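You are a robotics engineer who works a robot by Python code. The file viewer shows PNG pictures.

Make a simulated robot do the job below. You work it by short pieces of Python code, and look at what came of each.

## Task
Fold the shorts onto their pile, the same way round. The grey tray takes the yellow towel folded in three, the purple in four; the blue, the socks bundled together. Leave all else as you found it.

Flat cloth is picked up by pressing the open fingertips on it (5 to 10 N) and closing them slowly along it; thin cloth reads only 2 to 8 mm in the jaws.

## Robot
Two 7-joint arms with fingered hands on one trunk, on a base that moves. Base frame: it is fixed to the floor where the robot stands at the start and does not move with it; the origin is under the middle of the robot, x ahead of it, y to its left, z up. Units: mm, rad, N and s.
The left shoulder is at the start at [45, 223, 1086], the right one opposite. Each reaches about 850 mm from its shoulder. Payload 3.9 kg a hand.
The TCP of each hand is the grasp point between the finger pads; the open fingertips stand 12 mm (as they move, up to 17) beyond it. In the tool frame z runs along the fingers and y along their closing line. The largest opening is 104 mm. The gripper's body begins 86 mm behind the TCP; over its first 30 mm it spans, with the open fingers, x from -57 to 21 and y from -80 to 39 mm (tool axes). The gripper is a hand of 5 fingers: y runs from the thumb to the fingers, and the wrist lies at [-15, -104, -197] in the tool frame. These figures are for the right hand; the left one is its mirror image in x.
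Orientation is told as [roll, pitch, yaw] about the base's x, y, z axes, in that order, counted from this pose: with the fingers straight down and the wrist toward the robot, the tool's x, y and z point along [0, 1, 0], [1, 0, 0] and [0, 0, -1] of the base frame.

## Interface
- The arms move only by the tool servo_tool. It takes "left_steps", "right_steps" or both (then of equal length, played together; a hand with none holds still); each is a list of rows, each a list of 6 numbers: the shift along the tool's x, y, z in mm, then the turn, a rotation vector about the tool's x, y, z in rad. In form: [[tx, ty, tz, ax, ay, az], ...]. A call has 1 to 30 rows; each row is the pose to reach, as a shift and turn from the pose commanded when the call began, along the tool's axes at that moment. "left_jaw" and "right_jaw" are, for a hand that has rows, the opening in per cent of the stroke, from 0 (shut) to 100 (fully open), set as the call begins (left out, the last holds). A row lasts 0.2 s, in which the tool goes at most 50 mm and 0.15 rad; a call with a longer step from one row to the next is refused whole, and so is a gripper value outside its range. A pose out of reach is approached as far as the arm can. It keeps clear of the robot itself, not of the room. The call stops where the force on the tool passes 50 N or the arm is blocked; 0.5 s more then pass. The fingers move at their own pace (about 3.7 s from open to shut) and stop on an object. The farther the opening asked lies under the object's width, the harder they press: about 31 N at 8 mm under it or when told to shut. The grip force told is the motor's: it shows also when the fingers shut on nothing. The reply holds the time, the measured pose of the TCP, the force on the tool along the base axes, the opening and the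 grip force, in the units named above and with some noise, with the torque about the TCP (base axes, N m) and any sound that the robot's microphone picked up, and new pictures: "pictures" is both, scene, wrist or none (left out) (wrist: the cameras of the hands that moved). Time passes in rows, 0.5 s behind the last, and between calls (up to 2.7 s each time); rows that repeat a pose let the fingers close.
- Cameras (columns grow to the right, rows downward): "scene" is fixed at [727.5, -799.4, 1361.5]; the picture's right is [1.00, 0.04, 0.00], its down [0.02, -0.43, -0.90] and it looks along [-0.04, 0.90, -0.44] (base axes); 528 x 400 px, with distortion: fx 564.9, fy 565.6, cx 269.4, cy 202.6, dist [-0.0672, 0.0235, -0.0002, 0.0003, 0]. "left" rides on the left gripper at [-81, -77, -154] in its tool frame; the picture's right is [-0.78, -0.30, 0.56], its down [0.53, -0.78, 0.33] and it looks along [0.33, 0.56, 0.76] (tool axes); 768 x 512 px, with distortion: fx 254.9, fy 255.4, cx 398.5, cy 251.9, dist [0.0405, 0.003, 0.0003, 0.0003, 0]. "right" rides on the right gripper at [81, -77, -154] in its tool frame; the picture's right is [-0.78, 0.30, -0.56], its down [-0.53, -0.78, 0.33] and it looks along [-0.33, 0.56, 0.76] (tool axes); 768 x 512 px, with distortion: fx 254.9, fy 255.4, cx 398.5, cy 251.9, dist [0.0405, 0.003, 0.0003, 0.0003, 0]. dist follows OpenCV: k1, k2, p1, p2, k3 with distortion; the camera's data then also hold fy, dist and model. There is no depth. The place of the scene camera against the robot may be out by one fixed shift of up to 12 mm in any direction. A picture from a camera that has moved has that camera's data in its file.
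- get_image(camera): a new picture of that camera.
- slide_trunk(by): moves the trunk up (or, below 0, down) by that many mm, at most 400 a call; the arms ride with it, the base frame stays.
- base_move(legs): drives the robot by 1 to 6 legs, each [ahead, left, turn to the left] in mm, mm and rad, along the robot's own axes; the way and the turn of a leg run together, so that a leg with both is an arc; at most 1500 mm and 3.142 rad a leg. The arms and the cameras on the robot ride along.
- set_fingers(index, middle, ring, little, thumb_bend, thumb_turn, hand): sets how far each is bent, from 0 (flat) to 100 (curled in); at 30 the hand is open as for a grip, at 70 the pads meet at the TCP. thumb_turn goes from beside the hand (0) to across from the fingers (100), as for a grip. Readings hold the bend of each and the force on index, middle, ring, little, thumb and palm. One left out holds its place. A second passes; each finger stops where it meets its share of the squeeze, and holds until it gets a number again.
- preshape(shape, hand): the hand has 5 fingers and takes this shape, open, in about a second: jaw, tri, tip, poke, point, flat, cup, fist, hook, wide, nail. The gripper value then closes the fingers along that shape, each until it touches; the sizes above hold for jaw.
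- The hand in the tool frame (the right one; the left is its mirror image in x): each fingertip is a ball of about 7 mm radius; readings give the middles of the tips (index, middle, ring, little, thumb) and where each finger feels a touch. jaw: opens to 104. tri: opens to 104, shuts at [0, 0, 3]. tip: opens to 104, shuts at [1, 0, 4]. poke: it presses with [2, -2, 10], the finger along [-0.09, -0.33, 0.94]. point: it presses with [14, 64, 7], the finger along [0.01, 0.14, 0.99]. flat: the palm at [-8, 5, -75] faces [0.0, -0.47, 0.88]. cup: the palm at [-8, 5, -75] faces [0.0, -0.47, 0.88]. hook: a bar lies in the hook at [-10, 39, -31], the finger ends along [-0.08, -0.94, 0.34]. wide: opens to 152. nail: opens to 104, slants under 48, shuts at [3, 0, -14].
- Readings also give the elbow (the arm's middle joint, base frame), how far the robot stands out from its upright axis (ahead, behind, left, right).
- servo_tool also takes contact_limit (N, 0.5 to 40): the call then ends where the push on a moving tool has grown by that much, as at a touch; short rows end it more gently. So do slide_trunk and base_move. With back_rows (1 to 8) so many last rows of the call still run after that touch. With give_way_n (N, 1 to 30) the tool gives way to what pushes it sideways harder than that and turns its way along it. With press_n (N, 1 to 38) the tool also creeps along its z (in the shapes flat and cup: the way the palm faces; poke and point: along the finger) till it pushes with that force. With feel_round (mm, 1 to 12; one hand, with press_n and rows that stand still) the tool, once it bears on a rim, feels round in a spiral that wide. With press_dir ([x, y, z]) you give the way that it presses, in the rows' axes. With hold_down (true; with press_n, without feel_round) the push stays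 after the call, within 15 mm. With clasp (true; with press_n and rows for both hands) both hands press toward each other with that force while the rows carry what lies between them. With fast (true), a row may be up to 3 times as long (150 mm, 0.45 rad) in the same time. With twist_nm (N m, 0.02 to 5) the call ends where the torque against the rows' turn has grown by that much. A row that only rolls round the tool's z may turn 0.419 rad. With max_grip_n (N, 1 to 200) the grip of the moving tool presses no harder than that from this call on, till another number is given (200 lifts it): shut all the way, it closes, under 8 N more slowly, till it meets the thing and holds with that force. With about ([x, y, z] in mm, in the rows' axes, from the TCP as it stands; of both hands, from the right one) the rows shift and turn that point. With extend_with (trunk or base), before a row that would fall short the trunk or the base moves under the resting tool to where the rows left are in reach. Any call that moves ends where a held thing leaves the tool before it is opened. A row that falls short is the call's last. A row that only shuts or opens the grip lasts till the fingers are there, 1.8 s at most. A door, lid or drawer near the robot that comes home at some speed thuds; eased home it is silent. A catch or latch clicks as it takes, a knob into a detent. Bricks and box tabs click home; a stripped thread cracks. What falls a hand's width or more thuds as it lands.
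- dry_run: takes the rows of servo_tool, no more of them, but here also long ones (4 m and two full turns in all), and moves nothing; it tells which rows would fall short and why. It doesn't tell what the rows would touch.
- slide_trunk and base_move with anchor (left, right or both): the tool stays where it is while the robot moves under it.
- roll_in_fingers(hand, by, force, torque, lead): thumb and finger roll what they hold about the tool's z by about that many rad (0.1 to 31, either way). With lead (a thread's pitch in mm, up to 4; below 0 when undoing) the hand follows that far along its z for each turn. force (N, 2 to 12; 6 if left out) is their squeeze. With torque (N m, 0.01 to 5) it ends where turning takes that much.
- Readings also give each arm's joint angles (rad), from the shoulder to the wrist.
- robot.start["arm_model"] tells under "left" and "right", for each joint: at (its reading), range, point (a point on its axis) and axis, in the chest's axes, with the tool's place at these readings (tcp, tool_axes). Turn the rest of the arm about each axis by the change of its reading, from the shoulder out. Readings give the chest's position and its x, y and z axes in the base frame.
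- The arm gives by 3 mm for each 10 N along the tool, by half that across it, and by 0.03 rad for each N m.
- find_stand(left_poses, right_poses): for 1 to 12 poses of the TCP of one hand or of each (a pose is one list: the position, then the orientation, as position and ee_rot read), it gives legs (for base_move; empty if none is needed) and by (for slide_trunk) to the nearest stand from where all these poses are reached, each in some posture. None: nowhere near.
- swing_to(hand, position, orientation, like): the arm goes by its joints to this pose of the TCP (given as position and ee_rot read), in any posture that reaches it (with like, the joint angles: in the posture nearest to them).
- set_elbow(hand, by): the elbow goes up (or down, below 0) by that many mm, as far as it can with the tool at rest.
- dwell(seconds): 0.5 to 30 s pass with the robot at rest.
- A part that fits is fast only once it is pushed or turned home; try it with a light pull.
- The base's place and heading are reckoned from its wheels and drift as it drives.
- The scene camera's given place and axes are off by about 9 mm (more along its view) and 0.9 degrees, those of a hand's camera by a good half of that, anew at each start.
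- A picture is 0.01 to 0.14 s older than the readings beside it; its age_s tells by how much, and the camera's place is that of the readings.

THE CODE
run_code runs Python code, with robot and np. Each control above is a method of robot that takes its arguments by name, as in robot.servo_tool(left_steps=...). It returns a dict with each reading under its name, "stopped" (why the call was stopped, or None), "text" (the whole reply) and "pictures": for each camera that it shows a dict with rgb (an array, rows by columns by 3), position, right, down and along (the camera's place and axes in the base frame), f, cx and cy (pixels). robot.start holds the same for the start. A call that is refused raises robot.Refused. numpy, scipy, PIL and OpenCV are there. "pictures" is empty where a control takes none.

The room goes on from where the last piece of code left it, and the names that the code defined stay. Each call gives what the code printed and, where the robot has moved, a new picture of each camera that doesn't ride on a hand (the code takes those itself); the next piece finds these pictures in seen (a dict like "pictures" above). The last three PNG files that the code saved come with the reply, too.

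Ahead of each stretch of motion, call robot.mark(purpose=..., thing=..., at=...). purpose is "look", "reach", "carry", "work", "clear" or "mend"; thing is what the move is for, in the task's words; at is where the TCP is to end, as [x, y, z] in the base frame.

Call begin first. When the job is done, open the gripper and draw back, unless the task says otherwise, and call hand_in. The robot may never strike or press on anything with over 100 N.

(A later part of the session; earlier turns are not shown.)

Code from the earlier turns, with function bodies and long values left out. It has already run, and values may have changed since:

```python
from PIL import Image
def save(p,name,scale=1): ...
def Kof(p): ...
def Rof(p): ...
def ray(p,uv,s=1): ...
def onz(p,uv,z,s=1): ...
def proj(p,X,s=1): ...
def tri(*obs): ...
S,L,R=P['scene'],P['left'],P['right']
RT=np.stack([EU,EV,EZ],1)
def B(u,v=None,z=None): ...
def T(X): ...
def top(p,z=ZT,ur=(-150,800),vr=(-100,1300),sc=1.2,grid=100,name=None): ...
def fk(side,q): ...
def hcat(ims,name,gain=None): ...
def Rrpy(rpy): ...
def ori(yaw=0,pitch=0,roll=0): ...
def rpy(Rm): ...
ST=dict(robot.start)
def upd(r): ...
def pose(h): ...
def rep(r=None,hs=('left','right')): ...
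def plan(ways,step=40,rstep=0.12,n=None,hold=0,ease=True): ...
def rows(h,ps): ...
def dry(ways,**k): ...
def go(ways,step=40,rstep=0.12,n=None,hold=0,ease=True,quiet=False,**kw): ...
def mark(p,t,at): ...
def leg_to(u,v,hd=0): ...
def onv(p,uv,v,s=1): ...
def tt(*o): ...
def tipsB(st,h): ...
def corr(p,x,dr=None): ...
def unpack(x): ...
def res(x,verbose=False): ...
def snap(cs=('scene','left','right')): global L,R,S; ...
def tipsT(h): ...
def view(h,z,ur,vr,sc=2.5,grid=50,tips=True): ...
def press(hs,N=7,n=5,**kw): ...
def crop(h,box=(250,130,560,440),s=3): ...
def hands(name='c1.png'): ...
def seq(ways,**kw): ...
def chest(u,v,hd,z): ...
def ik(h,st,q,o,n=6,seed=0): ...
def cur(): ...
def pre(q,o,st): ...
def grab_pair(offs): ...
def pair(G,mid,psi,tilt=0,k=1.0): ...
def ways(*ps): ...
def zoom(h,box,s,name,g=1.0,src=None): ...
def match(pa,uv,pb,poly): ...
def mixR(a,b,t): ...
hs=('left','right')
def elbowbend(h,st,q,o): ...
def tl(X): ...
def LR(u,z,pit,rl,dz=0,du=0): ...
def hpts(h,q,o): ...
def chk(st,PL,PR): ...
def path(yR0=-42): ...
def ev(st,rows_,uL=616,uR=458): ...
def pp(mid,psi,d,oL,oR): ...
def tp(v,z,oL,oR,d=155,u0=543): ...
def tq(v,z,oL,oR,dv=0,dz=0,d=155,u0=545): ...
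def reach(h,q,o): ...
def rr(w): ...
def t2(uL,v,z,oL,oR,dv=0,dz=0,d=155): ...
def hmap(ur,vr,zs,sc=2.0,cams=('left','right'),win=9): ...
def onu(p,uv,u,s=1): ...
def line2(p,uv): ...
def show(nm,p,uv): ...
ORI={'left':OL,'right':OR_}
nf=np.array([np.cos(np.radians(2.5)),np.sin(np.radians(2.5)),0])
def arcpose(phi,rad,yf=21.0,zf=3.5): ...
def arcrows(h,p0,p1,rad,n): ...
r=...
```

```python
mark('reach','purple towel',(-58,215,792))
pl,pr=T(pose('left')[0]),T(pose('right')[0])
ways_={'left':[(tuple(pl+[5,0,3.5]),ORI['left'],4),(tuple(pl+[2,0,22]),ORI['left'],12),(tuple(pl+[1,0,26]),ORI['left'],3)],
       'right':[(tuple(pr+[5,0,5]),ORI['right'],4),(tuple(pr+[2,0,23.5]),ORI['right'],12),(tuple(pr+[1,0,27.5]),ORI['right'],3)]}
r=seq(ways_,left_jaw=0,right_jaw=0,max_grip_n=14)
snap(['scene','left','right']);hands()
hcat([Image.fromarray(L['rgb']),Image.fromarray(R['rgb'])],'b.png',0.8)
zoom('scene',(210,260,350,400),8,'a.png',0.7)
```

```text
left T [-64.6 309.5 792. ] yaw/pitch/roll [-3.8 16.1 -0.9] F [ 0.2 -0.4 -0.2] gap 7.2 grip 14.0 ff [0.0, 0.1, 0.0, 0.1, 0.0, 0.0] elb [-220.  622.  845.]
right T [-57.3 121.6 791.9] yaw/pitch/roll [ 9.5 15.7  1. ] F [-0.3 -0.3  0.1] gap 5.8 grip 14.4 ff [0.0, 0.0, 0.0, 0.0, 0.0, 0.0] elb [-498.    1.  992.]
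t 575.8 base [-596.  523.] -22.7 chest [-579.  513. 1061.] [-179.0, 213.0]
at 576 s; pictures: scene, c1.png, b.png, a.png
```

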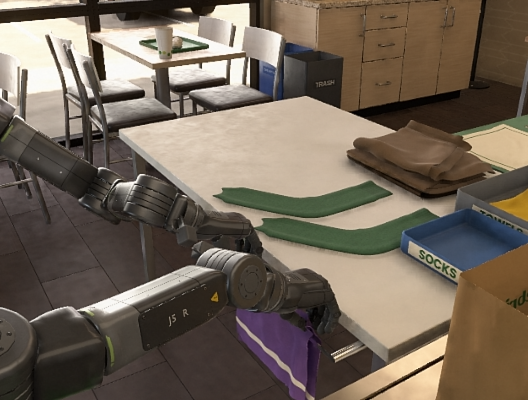

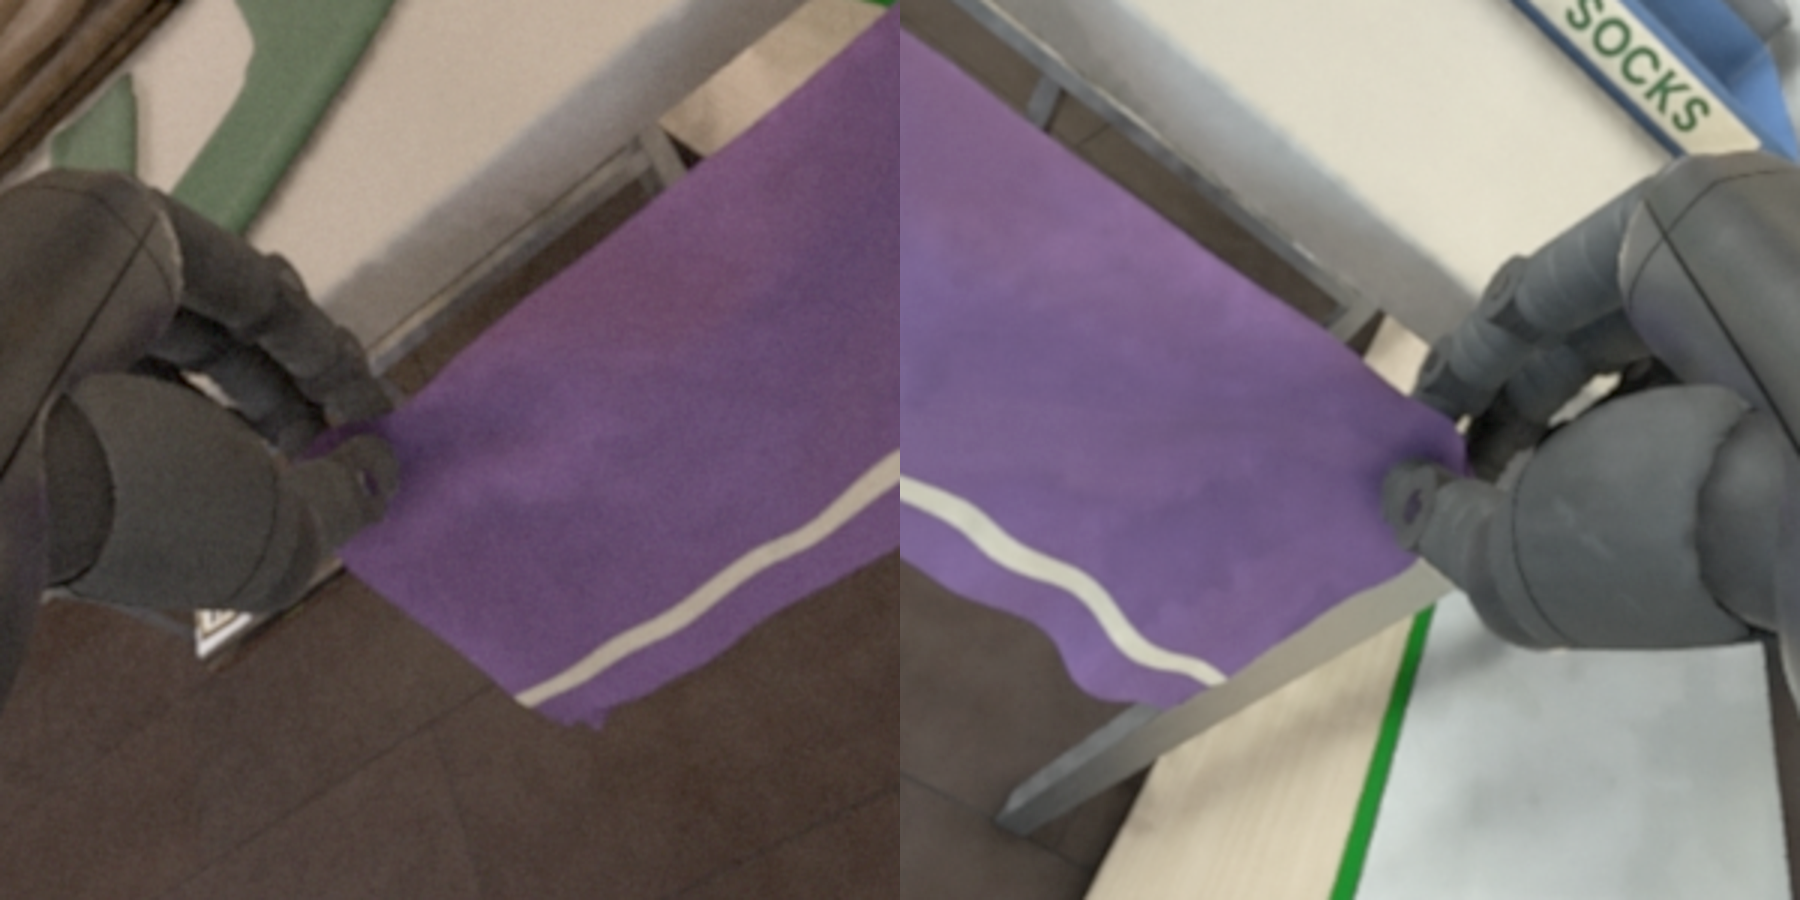

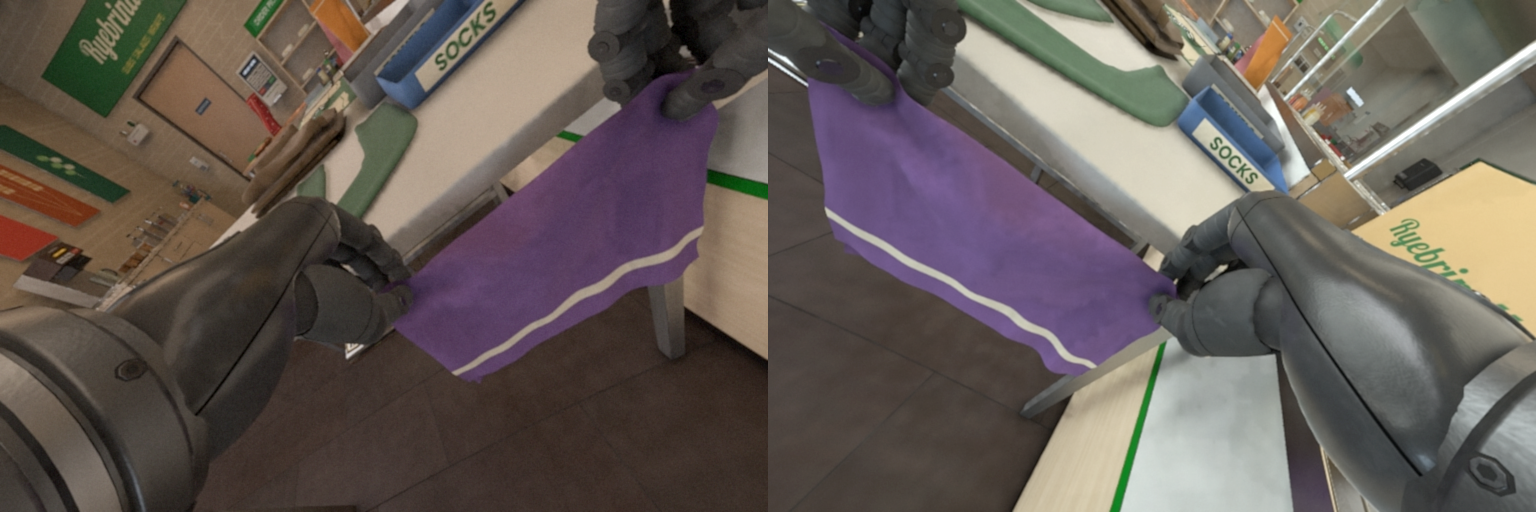

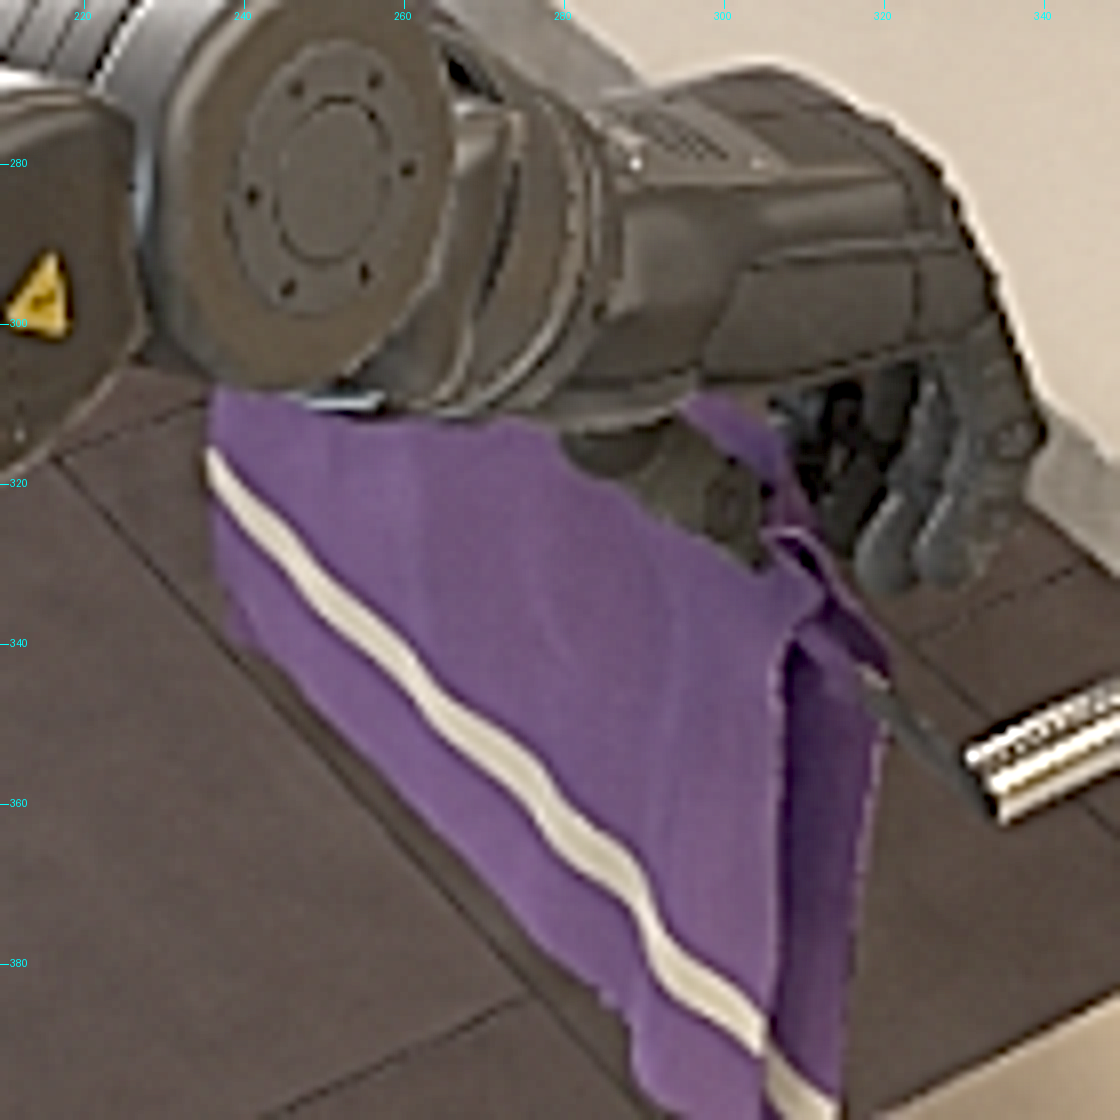

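```python
for v in (92,100,108): print(v,'front',onv(S,(305,388.5),v).round(),'back',onv(S,(314,398.5),v).round())
print('front left',tt((L,(454,374),1),(S,(236,318),1)),'front right',tt((L,(702,230),1),(S,(305,388.5),1)))
hcat([zoom('left',(430,340,510,400),10,None,0.6),zoom('right',(40,190,120,280),8,None,0.6)],'a.png')
zoom('scene',(285,320,335,400),14,'b.png',0.6)
```

```text
92 front [-79.  92. 680.] back [-59.  92. 646.]
100 front [-73. 100. 670.] back [-53. 100. 636.]
108 front [-67. 108. 660.] back [-46. 108. 626.]
front left (array([-63.3, 350.2, 646. ]), [0.8, 0.8]) front right (array([-62.4, 109.1, 659.9]), [3.8, 3.8])
at 576 s; pictures: a.png, b.png
```

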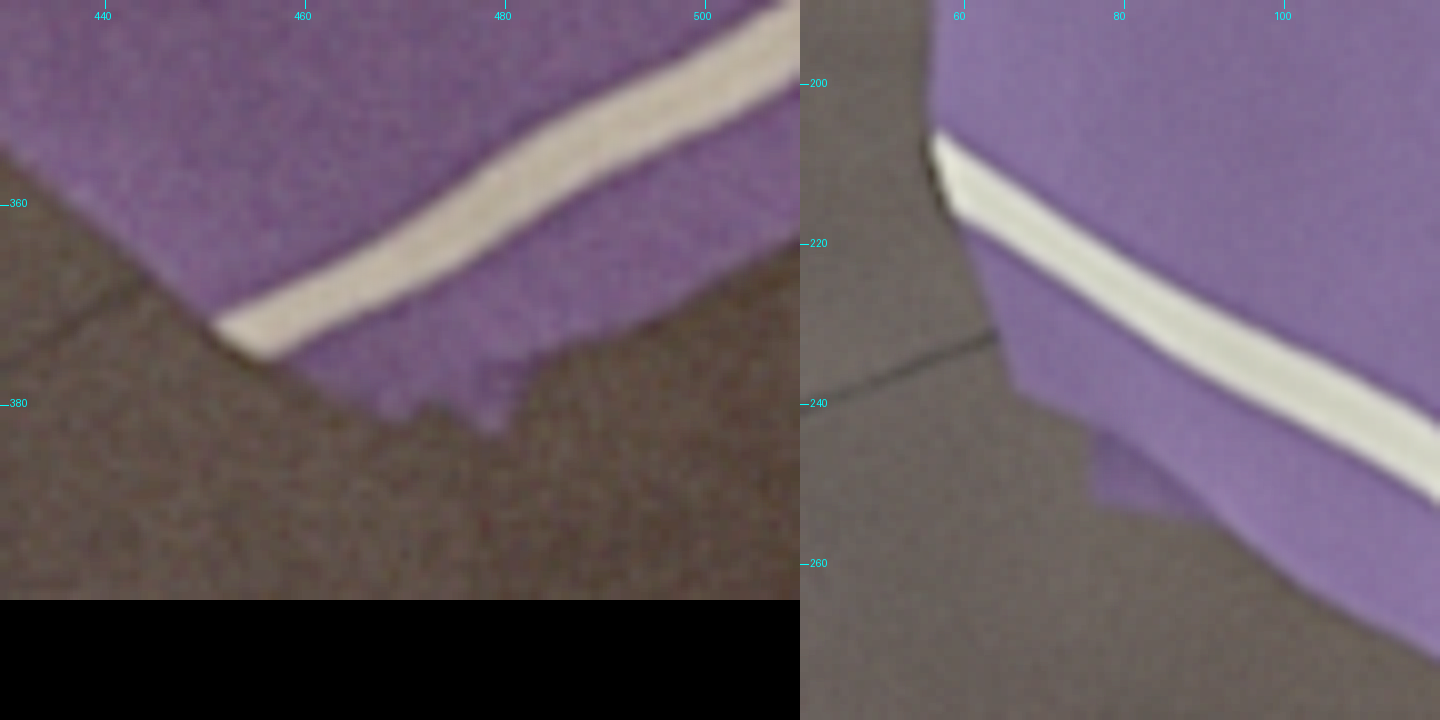

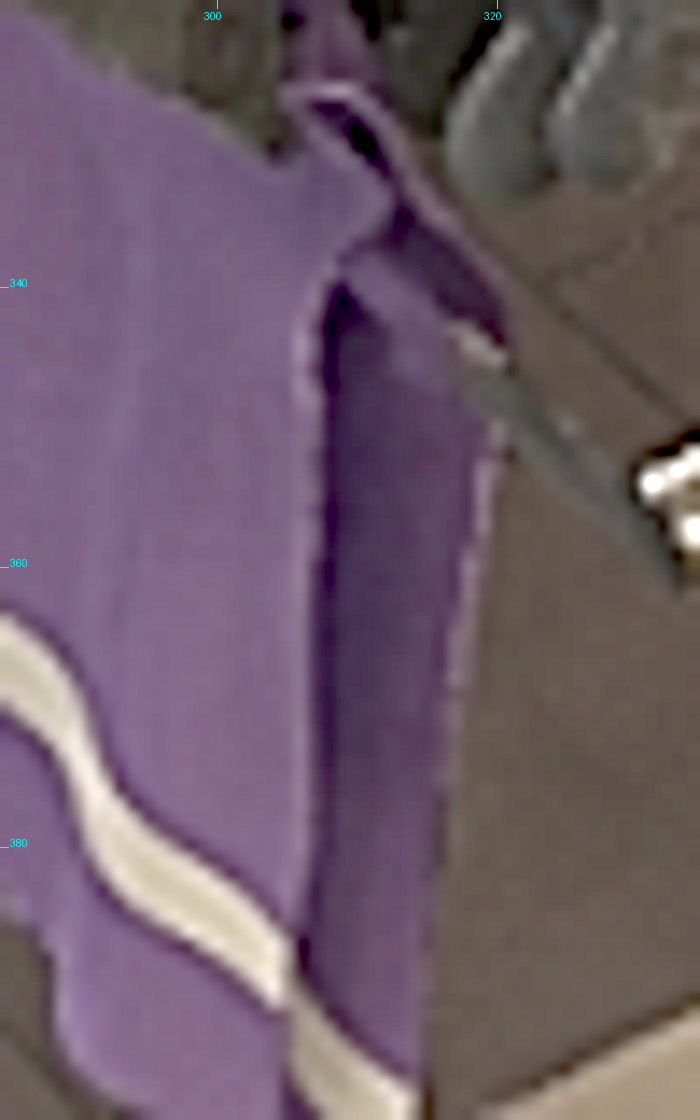

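```python
print('front corner',tt((L,(467.5,381.5),1),(R,(66.5,238),1)),'back corner',tt((L,(479,383),1),(R,(76.5,252),1)))
print('front stripe',tt((L,(453,373.5),1),(R,(57,211),1)))
print('scene front corner',tt((L,(467.5,381.5),1),(S,(236.5,331),1)),'back',tt((L,(479,383),1),(S,(238.5,339),1)),tt((R,(76.5,252),1),(S,(238.5,339),1)))
zoom('scene',(225,305,265,365),18,'b.png',0.6)
```

```text
front corner (array([-62.8, 350.1, 613.1]), [1.0, 1.0]) back corner (array([-64.7, 341.7, 601.9]), [0.4, 0.4])
front stripe (array([-66.2, 347.5, 654.3]), [0.7, 0.7])
scene front corner (array([-62.3, 350.9, 612. ]), [0.9, 0.9]) back (array([-62.5, 343.6, 596.2]), [0.4, 0.4]) (array([-62.2, 345.5, 594.4]), [0.2, 0.2])
at 576 s; pictures: b.png
```

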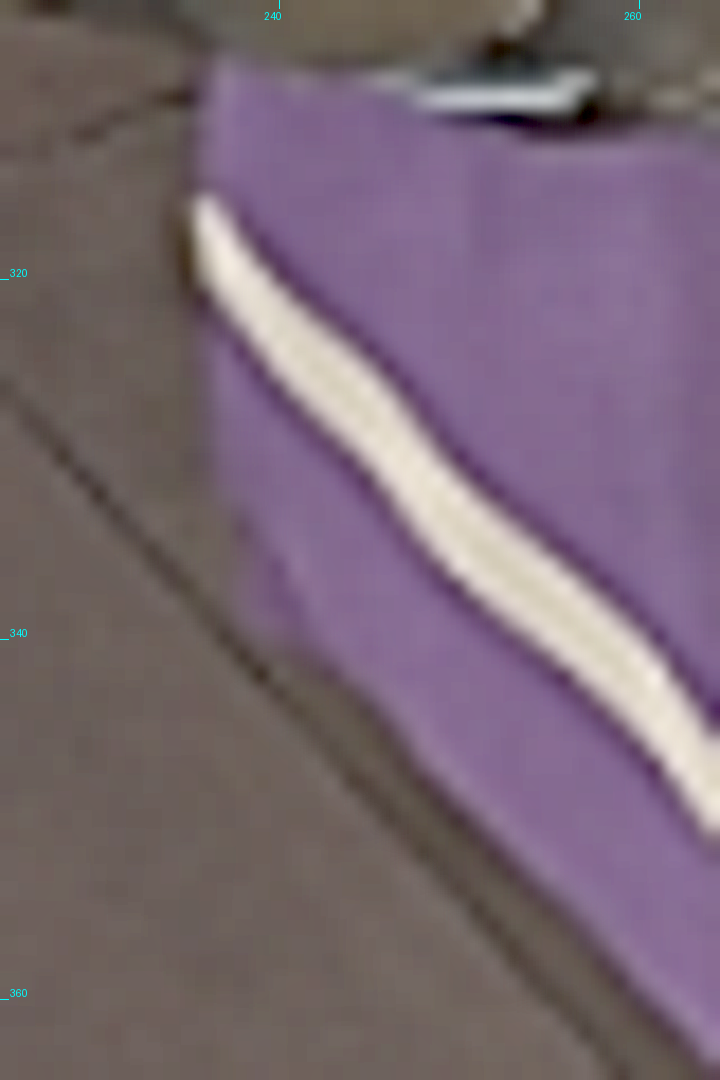

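```python
for uv in [(48,222),(88,183),(107,205),(157,343)]: print(T(onz(S,uv,0)).round())
mark('carry','purple towel',(-82,745,1000))
D=188.0
w1=pp((-58,215.5,900),2.3,D,(-4,14,-1),(9,14,1))
w2=pp((-60,216,985),2.3,D,(-4,14,-1),(9,14,1))
w3=pp((-64,250,1003),2.3,D,(-4,14,-1),(9,14,1))
w4=pp((-70,315,1005),2.3,D,(-4,14,-1),(9,14,1))
print([rr(w) for w in (w1,w2,w3,w4)])
d=dry(ways(w1,w2,w3,w4),step=22)
if 'every row' in d['text']:
    r=go(ways(w1,w2,w3,w4),step=18)
    snap(['scene','left','right'])
    hcat([Image.fromarray(L['rgb']),Image.fromarray(R['rgb'])],'b.png',0.8)
    zoom('scene',(180,110,350,330),5,'a.png',0.7)
```

```text
[-108. 2251.    0.]
[ 204. 2620.    0.]
[ 210. 2283.    0.]
[  15. 1102.    0.]
[(443, 481, 58, ('cam', 'cam')), (452, 489, 58, ('cam', 'cam')), (427, 476, 58, ('cam', 'cam')), (375, 450, 58, ('cam', 'cam'))]
16 rows: every row is in reach
left T [ -73.1  409.2 1004.5] yaw/pitch/roll [-3.8 14.  -1.2] F [ 0.2 -0.5 -0.2] gap 7.2 grip 14.4 ff [0.1, 0.0, 0.0, 0.1, 0.0, 0.0] elb [-133.  716. 1087.]
right T [ -66.2  220.9 1003.6] yaw/pitch/roll [ 8.9 14.3  1. ] F [-0.4 -0.3 -0.1] gap 5.8 grip 13.4 ff [0.0, 0.0, 0.0, 0.0, 0.1, 0.0] elb [-458.   18. 1095.]
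t 580.9 base [-596.  523.] -22.7 chest [-579.  514. 1061.] [-179.0, 213.0]
at 581 s; pictures: scene, b.png, a.png
```

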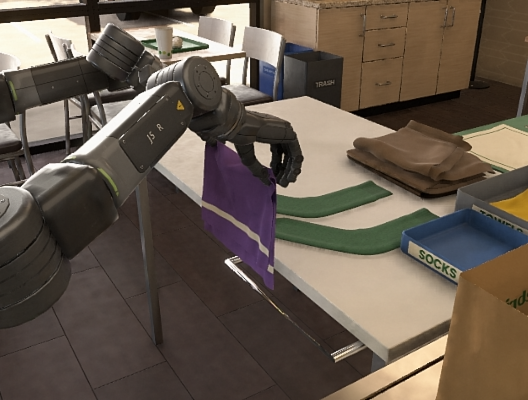

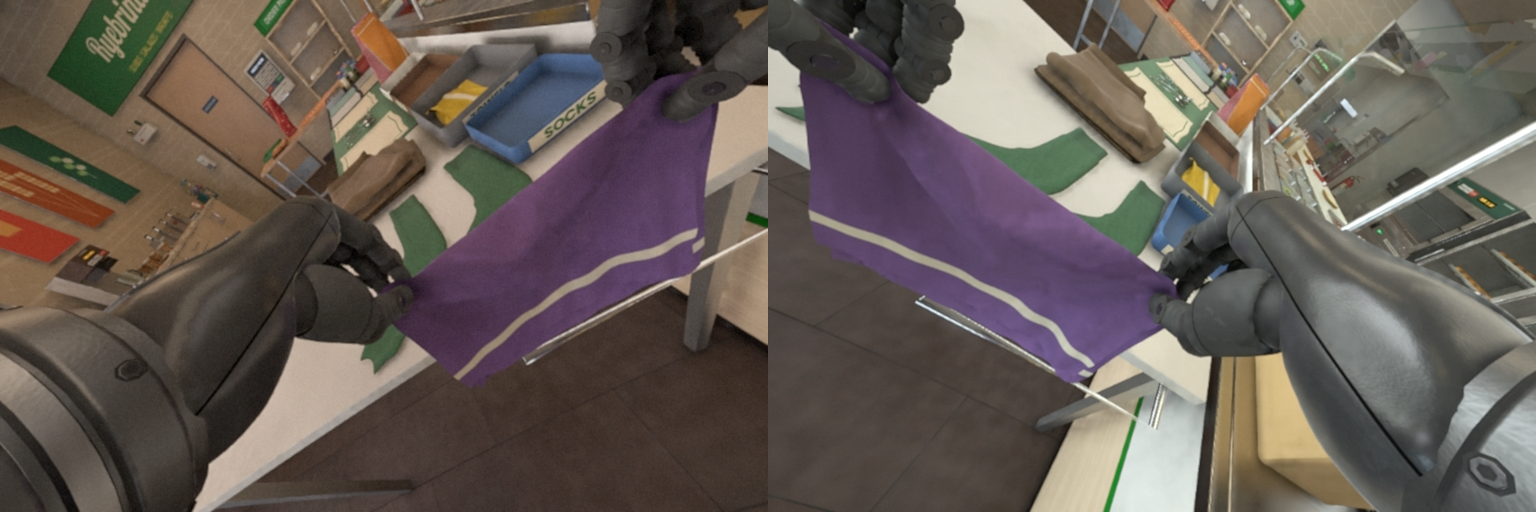

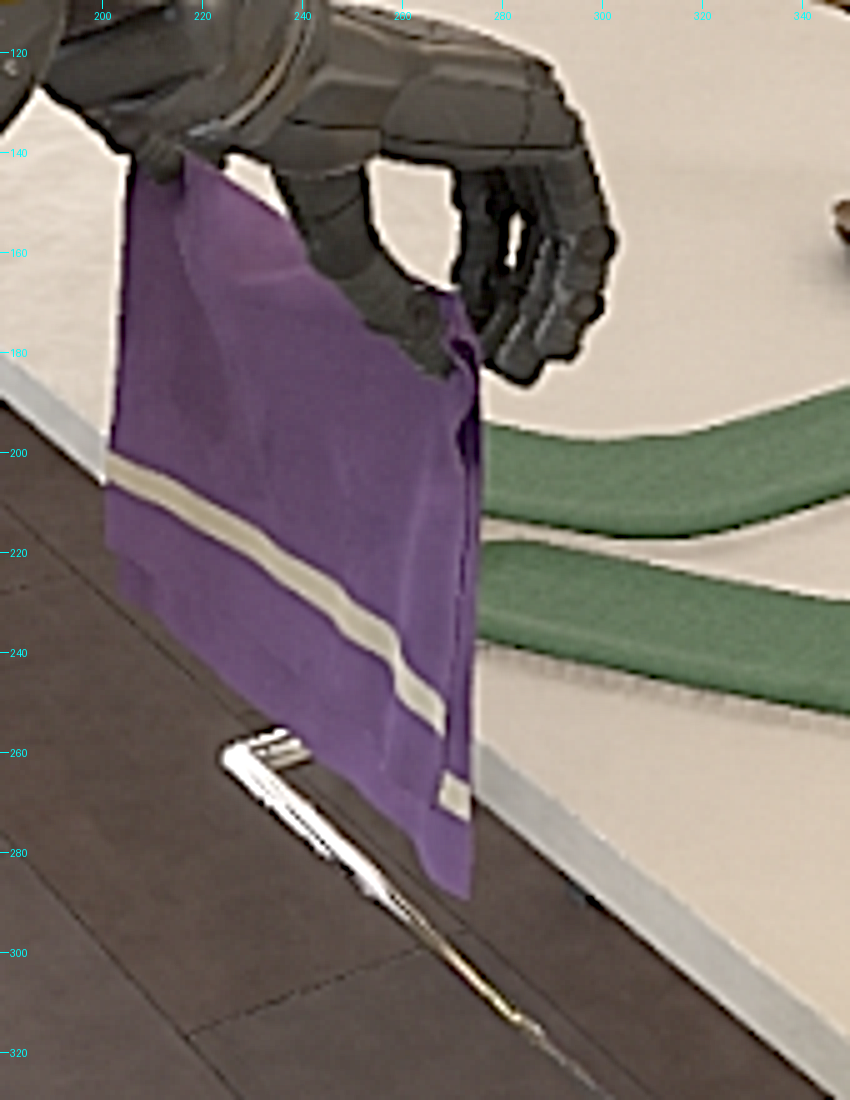

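```python
mark('carry','purple towel',(-75,748,1004))
r=upd(robot.base_move(legs=[leg_to(-600,955,-22.7)]));rep(r)
snap(['scene','left','right'])
hcat([Image.fromarray(L['rgb']),Image.fromarray(R['rgb'])],'b.png',0.8)
a=view('left',801,(-100,330),(540,1000),2,tips=False); b=view('right',801,(-100,330),(540,1000),2,tips=False)
hcat([a,b],'a.png',0.7)
Wd=[pp((-66,748,945),2.3,D,(-4,14,-1),(9,14,1)),pp((-30,749,900),2.3,D,(-4,12,-1),(9,12,1)),pp((25,751,855),2.3,D,(-4,8,-1),(9,8,1)),pp((85,753,835),2.3,D,(-4,4,-1),(9,4,1))]
print([rr(w) for w in Wd]);d=dry(ways(*Wd),step=15)
```

```text
left T [ -79.4  842.2 1004.5] yaw/pitch/roll [-3.6 14.  -1.2] F [-0.1 -0.4  0.1] gap 7.2 grip 14.0 ff [0.0, 0.0, 0.0, 0.0, 0.0, 0.0] elb [-140. 1149. 1087.]
right T [ -71.8  653.6 1004.3] yaw/pitch/roll [ 9.2 14.   0.9] F [-0.3 -0.4  0.2] gap 5.8 grip 13.6 ff [0.1, 0.0, 0.0, 0.1, 0.1, 0.0] elb [-462.  449. 1096.]
t 584.2 base [-605.  953.] -22.6 chest [-585.  945. 1061.] [-179.0, 213.0]
[(368, 447, 58, ('cam', 'cam')), (393, 484, 57, ('cam', 'cam')), (445, 548, 55, ('cam', 'cam')), (505, 620, 52, ('cam', 'cam'))]
19 rows: every row is in reach
at 585 s; pictures: scene, b.png, a.png
```

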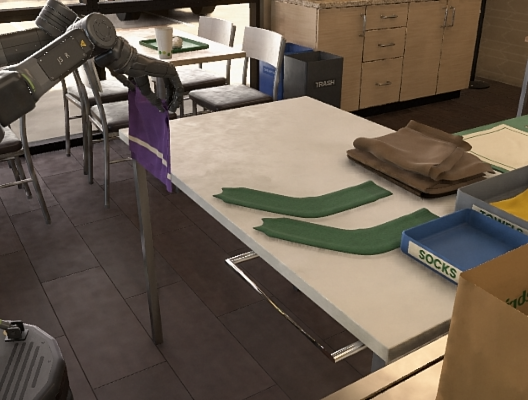

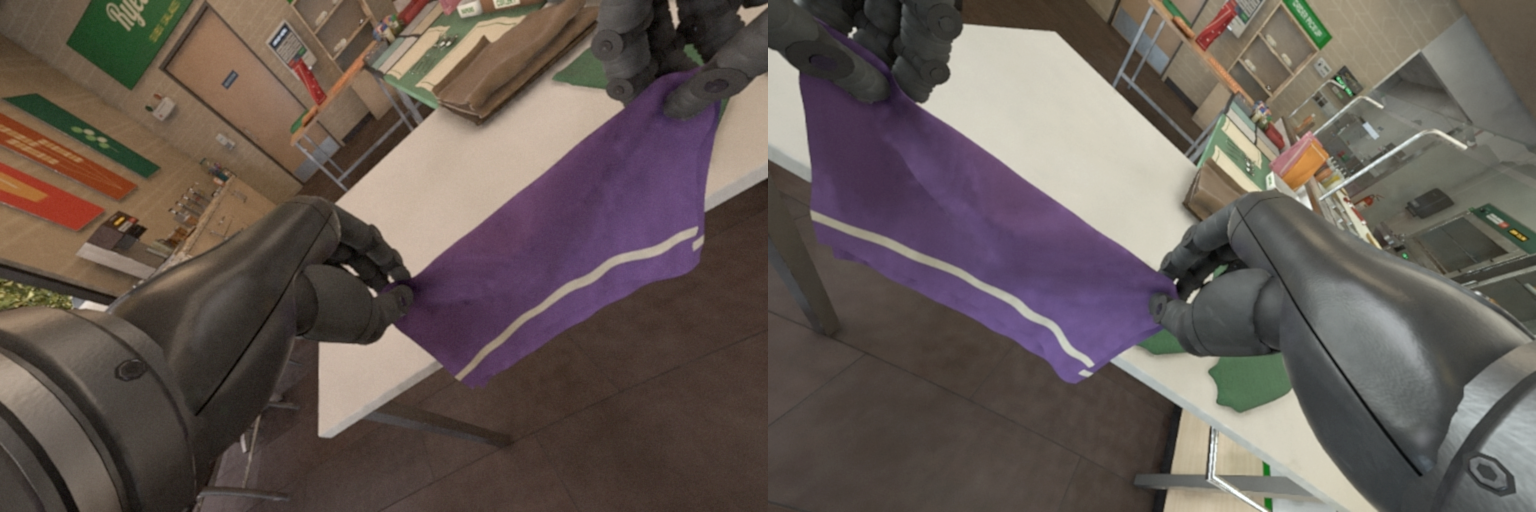

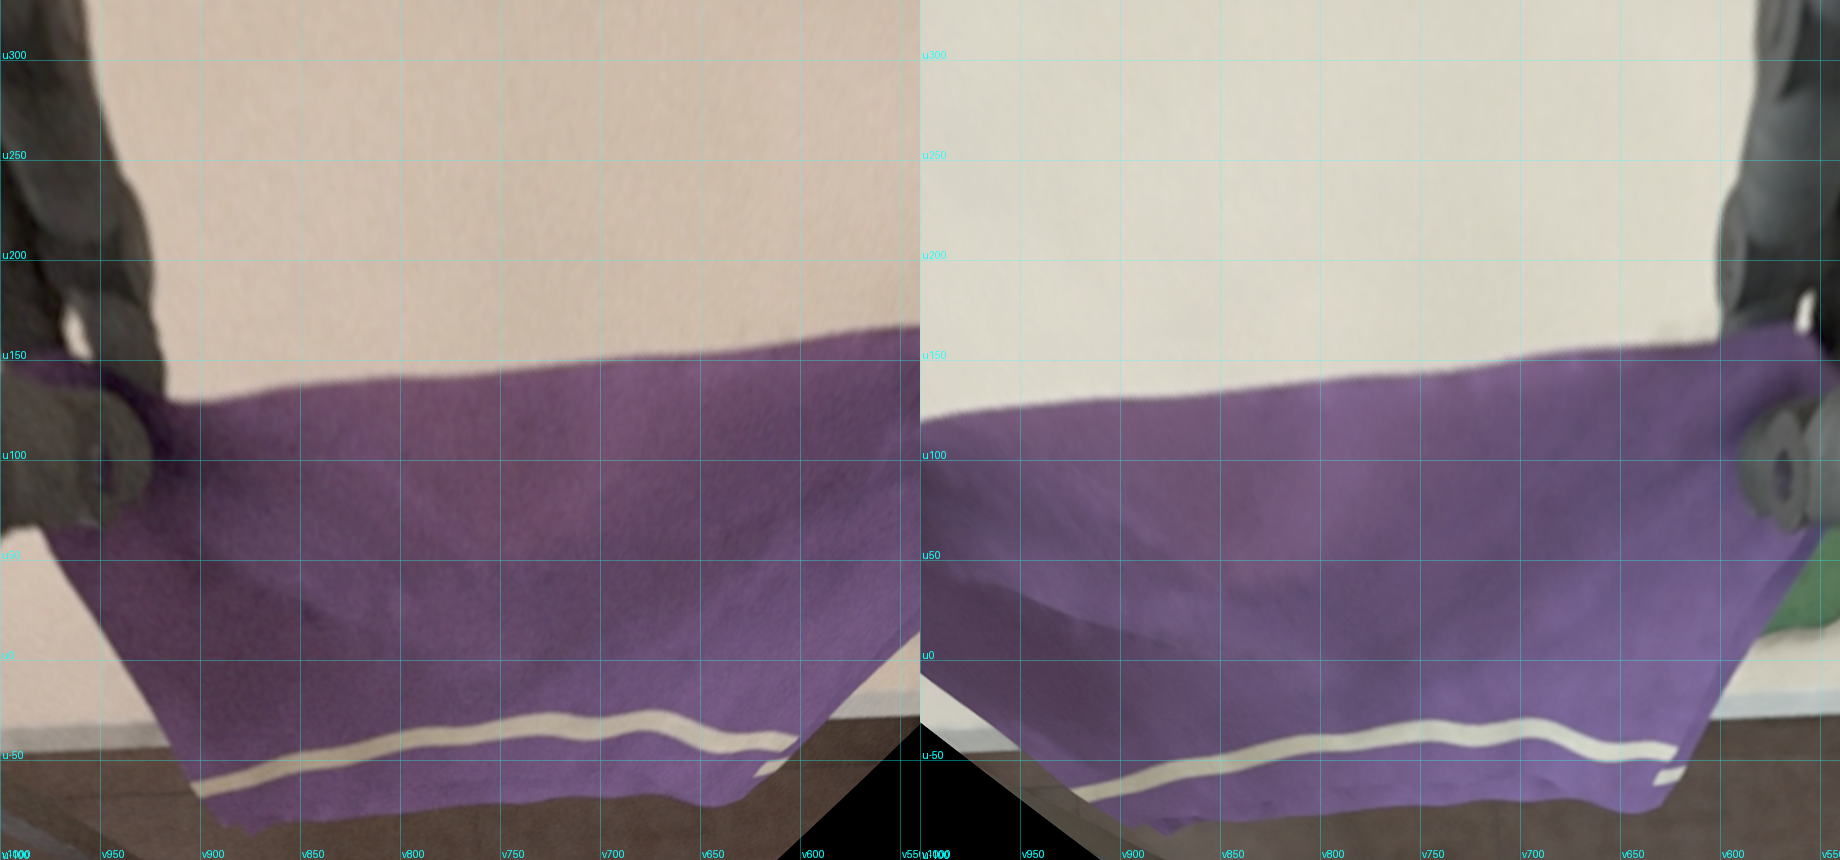

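```python
mark('work','purple towel',(207,757,822))
Wd=[pp((-68,748,945),2.3,D,(-4,14,-1),(9,14,1)),pp((-32,749,900),2.3,D,(-5,12,-1),(10,12,1)),pp((22,751,855),2.3,D,(-6,8,-1),(11,8,1)),pp((78,753,836),2.3,D,(-6,4,-1),(11,4,1))]
r=go(ways(*Wd),step=16)
r=upd(robot.base_move(legs=[leg_to(-478,958,-22.6)]));rep(r)
snap(['scene','left','right'])
hcat([Image.fromarray(L['rgb']),Image.fromarray(R['rgb'])],'b.png',0.8)
zoom('scene',(100,80,300,220),7,'a.png',0.7)
```

```text
left T [ 73.8 846.3 835.7] yaw/pitch/roll [-6.   4.2 -1.2] F [-0.3 -0.   0.2] gap 7.2 grip 13.8 ff [0.1, 0.0, 0.0, 0.0, 0.1, 0.0] elb [-140. 1166. 1036.]
right T [ 82.3 658.6 836. ] yaw/pitch/roll [10.8  4.2  0.9] F [-0.6 -0.2  0.2] gap 5.8 grip 14.1 ff [0.0, 0.1, 0.0, 0.0, 0.1, 0.0] elb [-336.  594. 1028.]
t 589.7 base [-605.  953.] -22.6 chest [-584.  945. 1061.] [-179.0, 213.0]
left T [201.  851.7 836.4] yaw/pitch/roll [-5.8  4.  -1.1] F [ 0.3 -0.1  0.2] gap 7.2 grip 14.0 ff [0.0, 0.0, 0.0, 0.0, 0.0, 0.1] elb [ -12. 1171. 1036.]
right T [209.1 664.3 836.7] yaw/pitch/roll [10.9  4.2  0.9] F [-0.5 -0.2  0.2] gap 5.8 grip 13.7 ff [0.1, 0.1, 0.1, 0.1, 0.0, 0.0] elb [-209.  598. 1028.]
t 591.8 base [-472.  958.] -22.0 chest [-457.  950. 1061.] [-179.0, 212.0]
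at 592 s; pictures: scene, b.png, a.png
```

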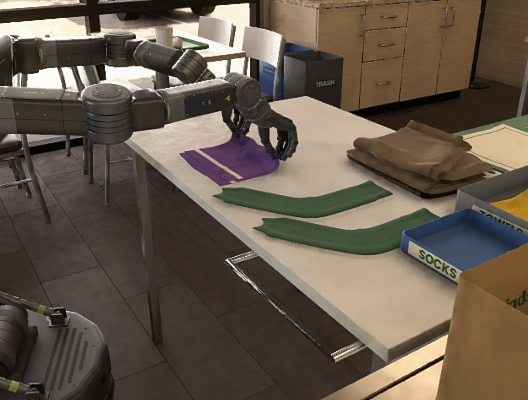

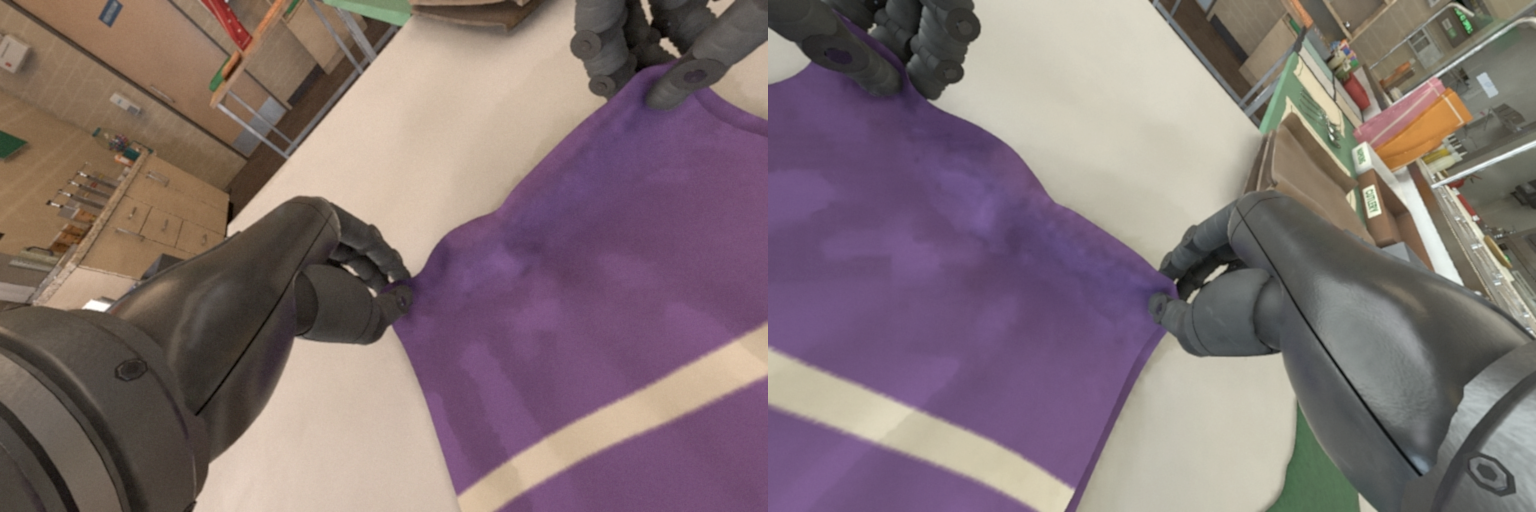

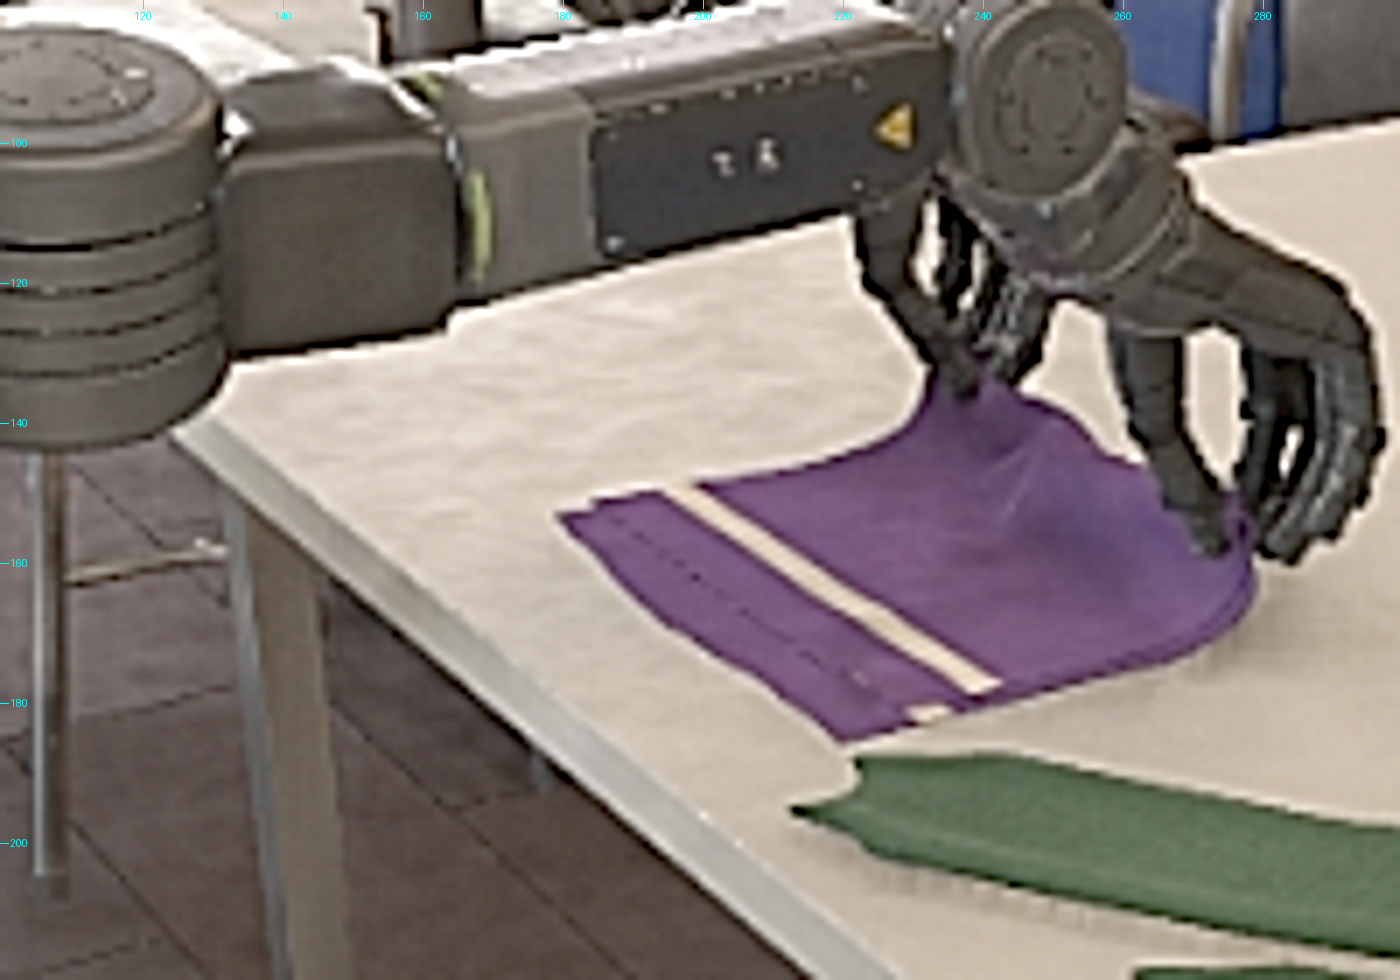

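```python
w=pp((210,758,821),2.3,D,(-6,2,-1),(11,4,1));print(rr(w))
d=dry(ways(w),step=6)
if 'every row' in d['text']:
    r=go(ways(w),step=6)
    mark('clear','purple towel',(200,758,880))
    wa=pp((210,758,824),2.3,D,(-6,2,-1),(11,4,1))
    r=seq({h:[(*wa[h],2),(*wa[h],3)] for h in hs},left_jaw=36,right_jaw=36)
    wb=pp((205,758,868),0,D,(-10,4,-1),(6,6,1))
    r=seq({h:[(*wb[h],5)] for h in hs})
    snap(['scene','left','right'])
    a=view('left',805,(-30,300),(590,930),2.5,tips=False); b=view('right',805,(-30,300),(590,930),2.5,tips=False)
    hcat([a,b],'a.png',0.7)
    zoom('scene',(150,90,320,210),8,'b.png',0.7)
```

```text
(508, 619, 59, ('cam', 'cam'))
5 rows: every row is in reach
left T [206.4 851.4 820.8] yaw/pitch/roll [-5.8  2.3 -1. ] F [-0.2  0.1  0.4] gap 7.2 grip 13.5 ff [0.0, 0.1, 0.0, 0.1, 0.1, 0.0] elb [ -13. 1165. 1029.]
right T [214.5 664.5 820.4] yaw/pitch/roll [10.9  4.2  1. ] F [-0.5 -0.2  0.3] gap 5.8 grip 13.8 ff [0.0, 0.1, 0.0, 0.0, 0.0, 0.0] elb [-204.  611. 1020.]
t 593.1 base [-472.  959.] -22.0 chest [-457.  950. 1061.] [-179.0, 212.0]
left T [206.3 852.3 824.4] yaw/pitch/roll [-6.4  1.7 -0.9] F [0.  0.  0.2] gap 36.4 grip 0.0 ff [0.1, 0.0, 0.1, 0.0, 0.0, 0.0] elb [ -12. 1166. 1031.]
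right T [213.5 663.7 824. ] yaw/pitch/roll [10.9  4.2  1. ] F [-0.5 -0.2  0.3] gap 36.7 grip 0.1 ff [0.0, 0.0, 0.0, 0.0, 0.1, 0.0] elb [-205.  608. 1022.]
t 594.6 base [-472.  958.] -22.0 chest [-457.  950. 1061.] [-179.0, 212.0]
left T [204.6 852.6 867.7] yaw/pitch/roll [-9.9  3.9 -1. ] F [0.1 0.  0.1] gap 36.4 grip 0.1 ff [0.1, 0.1, 0.0, 0.0, 0.0, 0.0] elb [ -13. 1177. 1047.]
right T [204.6 664.3 868.2] yaw/pitch/roll [6.5 5.6 0.9] F [-0.4 -0.4  0.2] gap 36.7 grip 0.2 ff [0.0, 0.0, 0.0, 0.0, 0.0, 0.0] elb [-217.  579. 1042.]
t 596.2 base [-472.  959.] -22.0 chest [-457.  950. 1061.] [-179.0, 212.0]
at 596 s; pictures: scene, a.png, b.png
```

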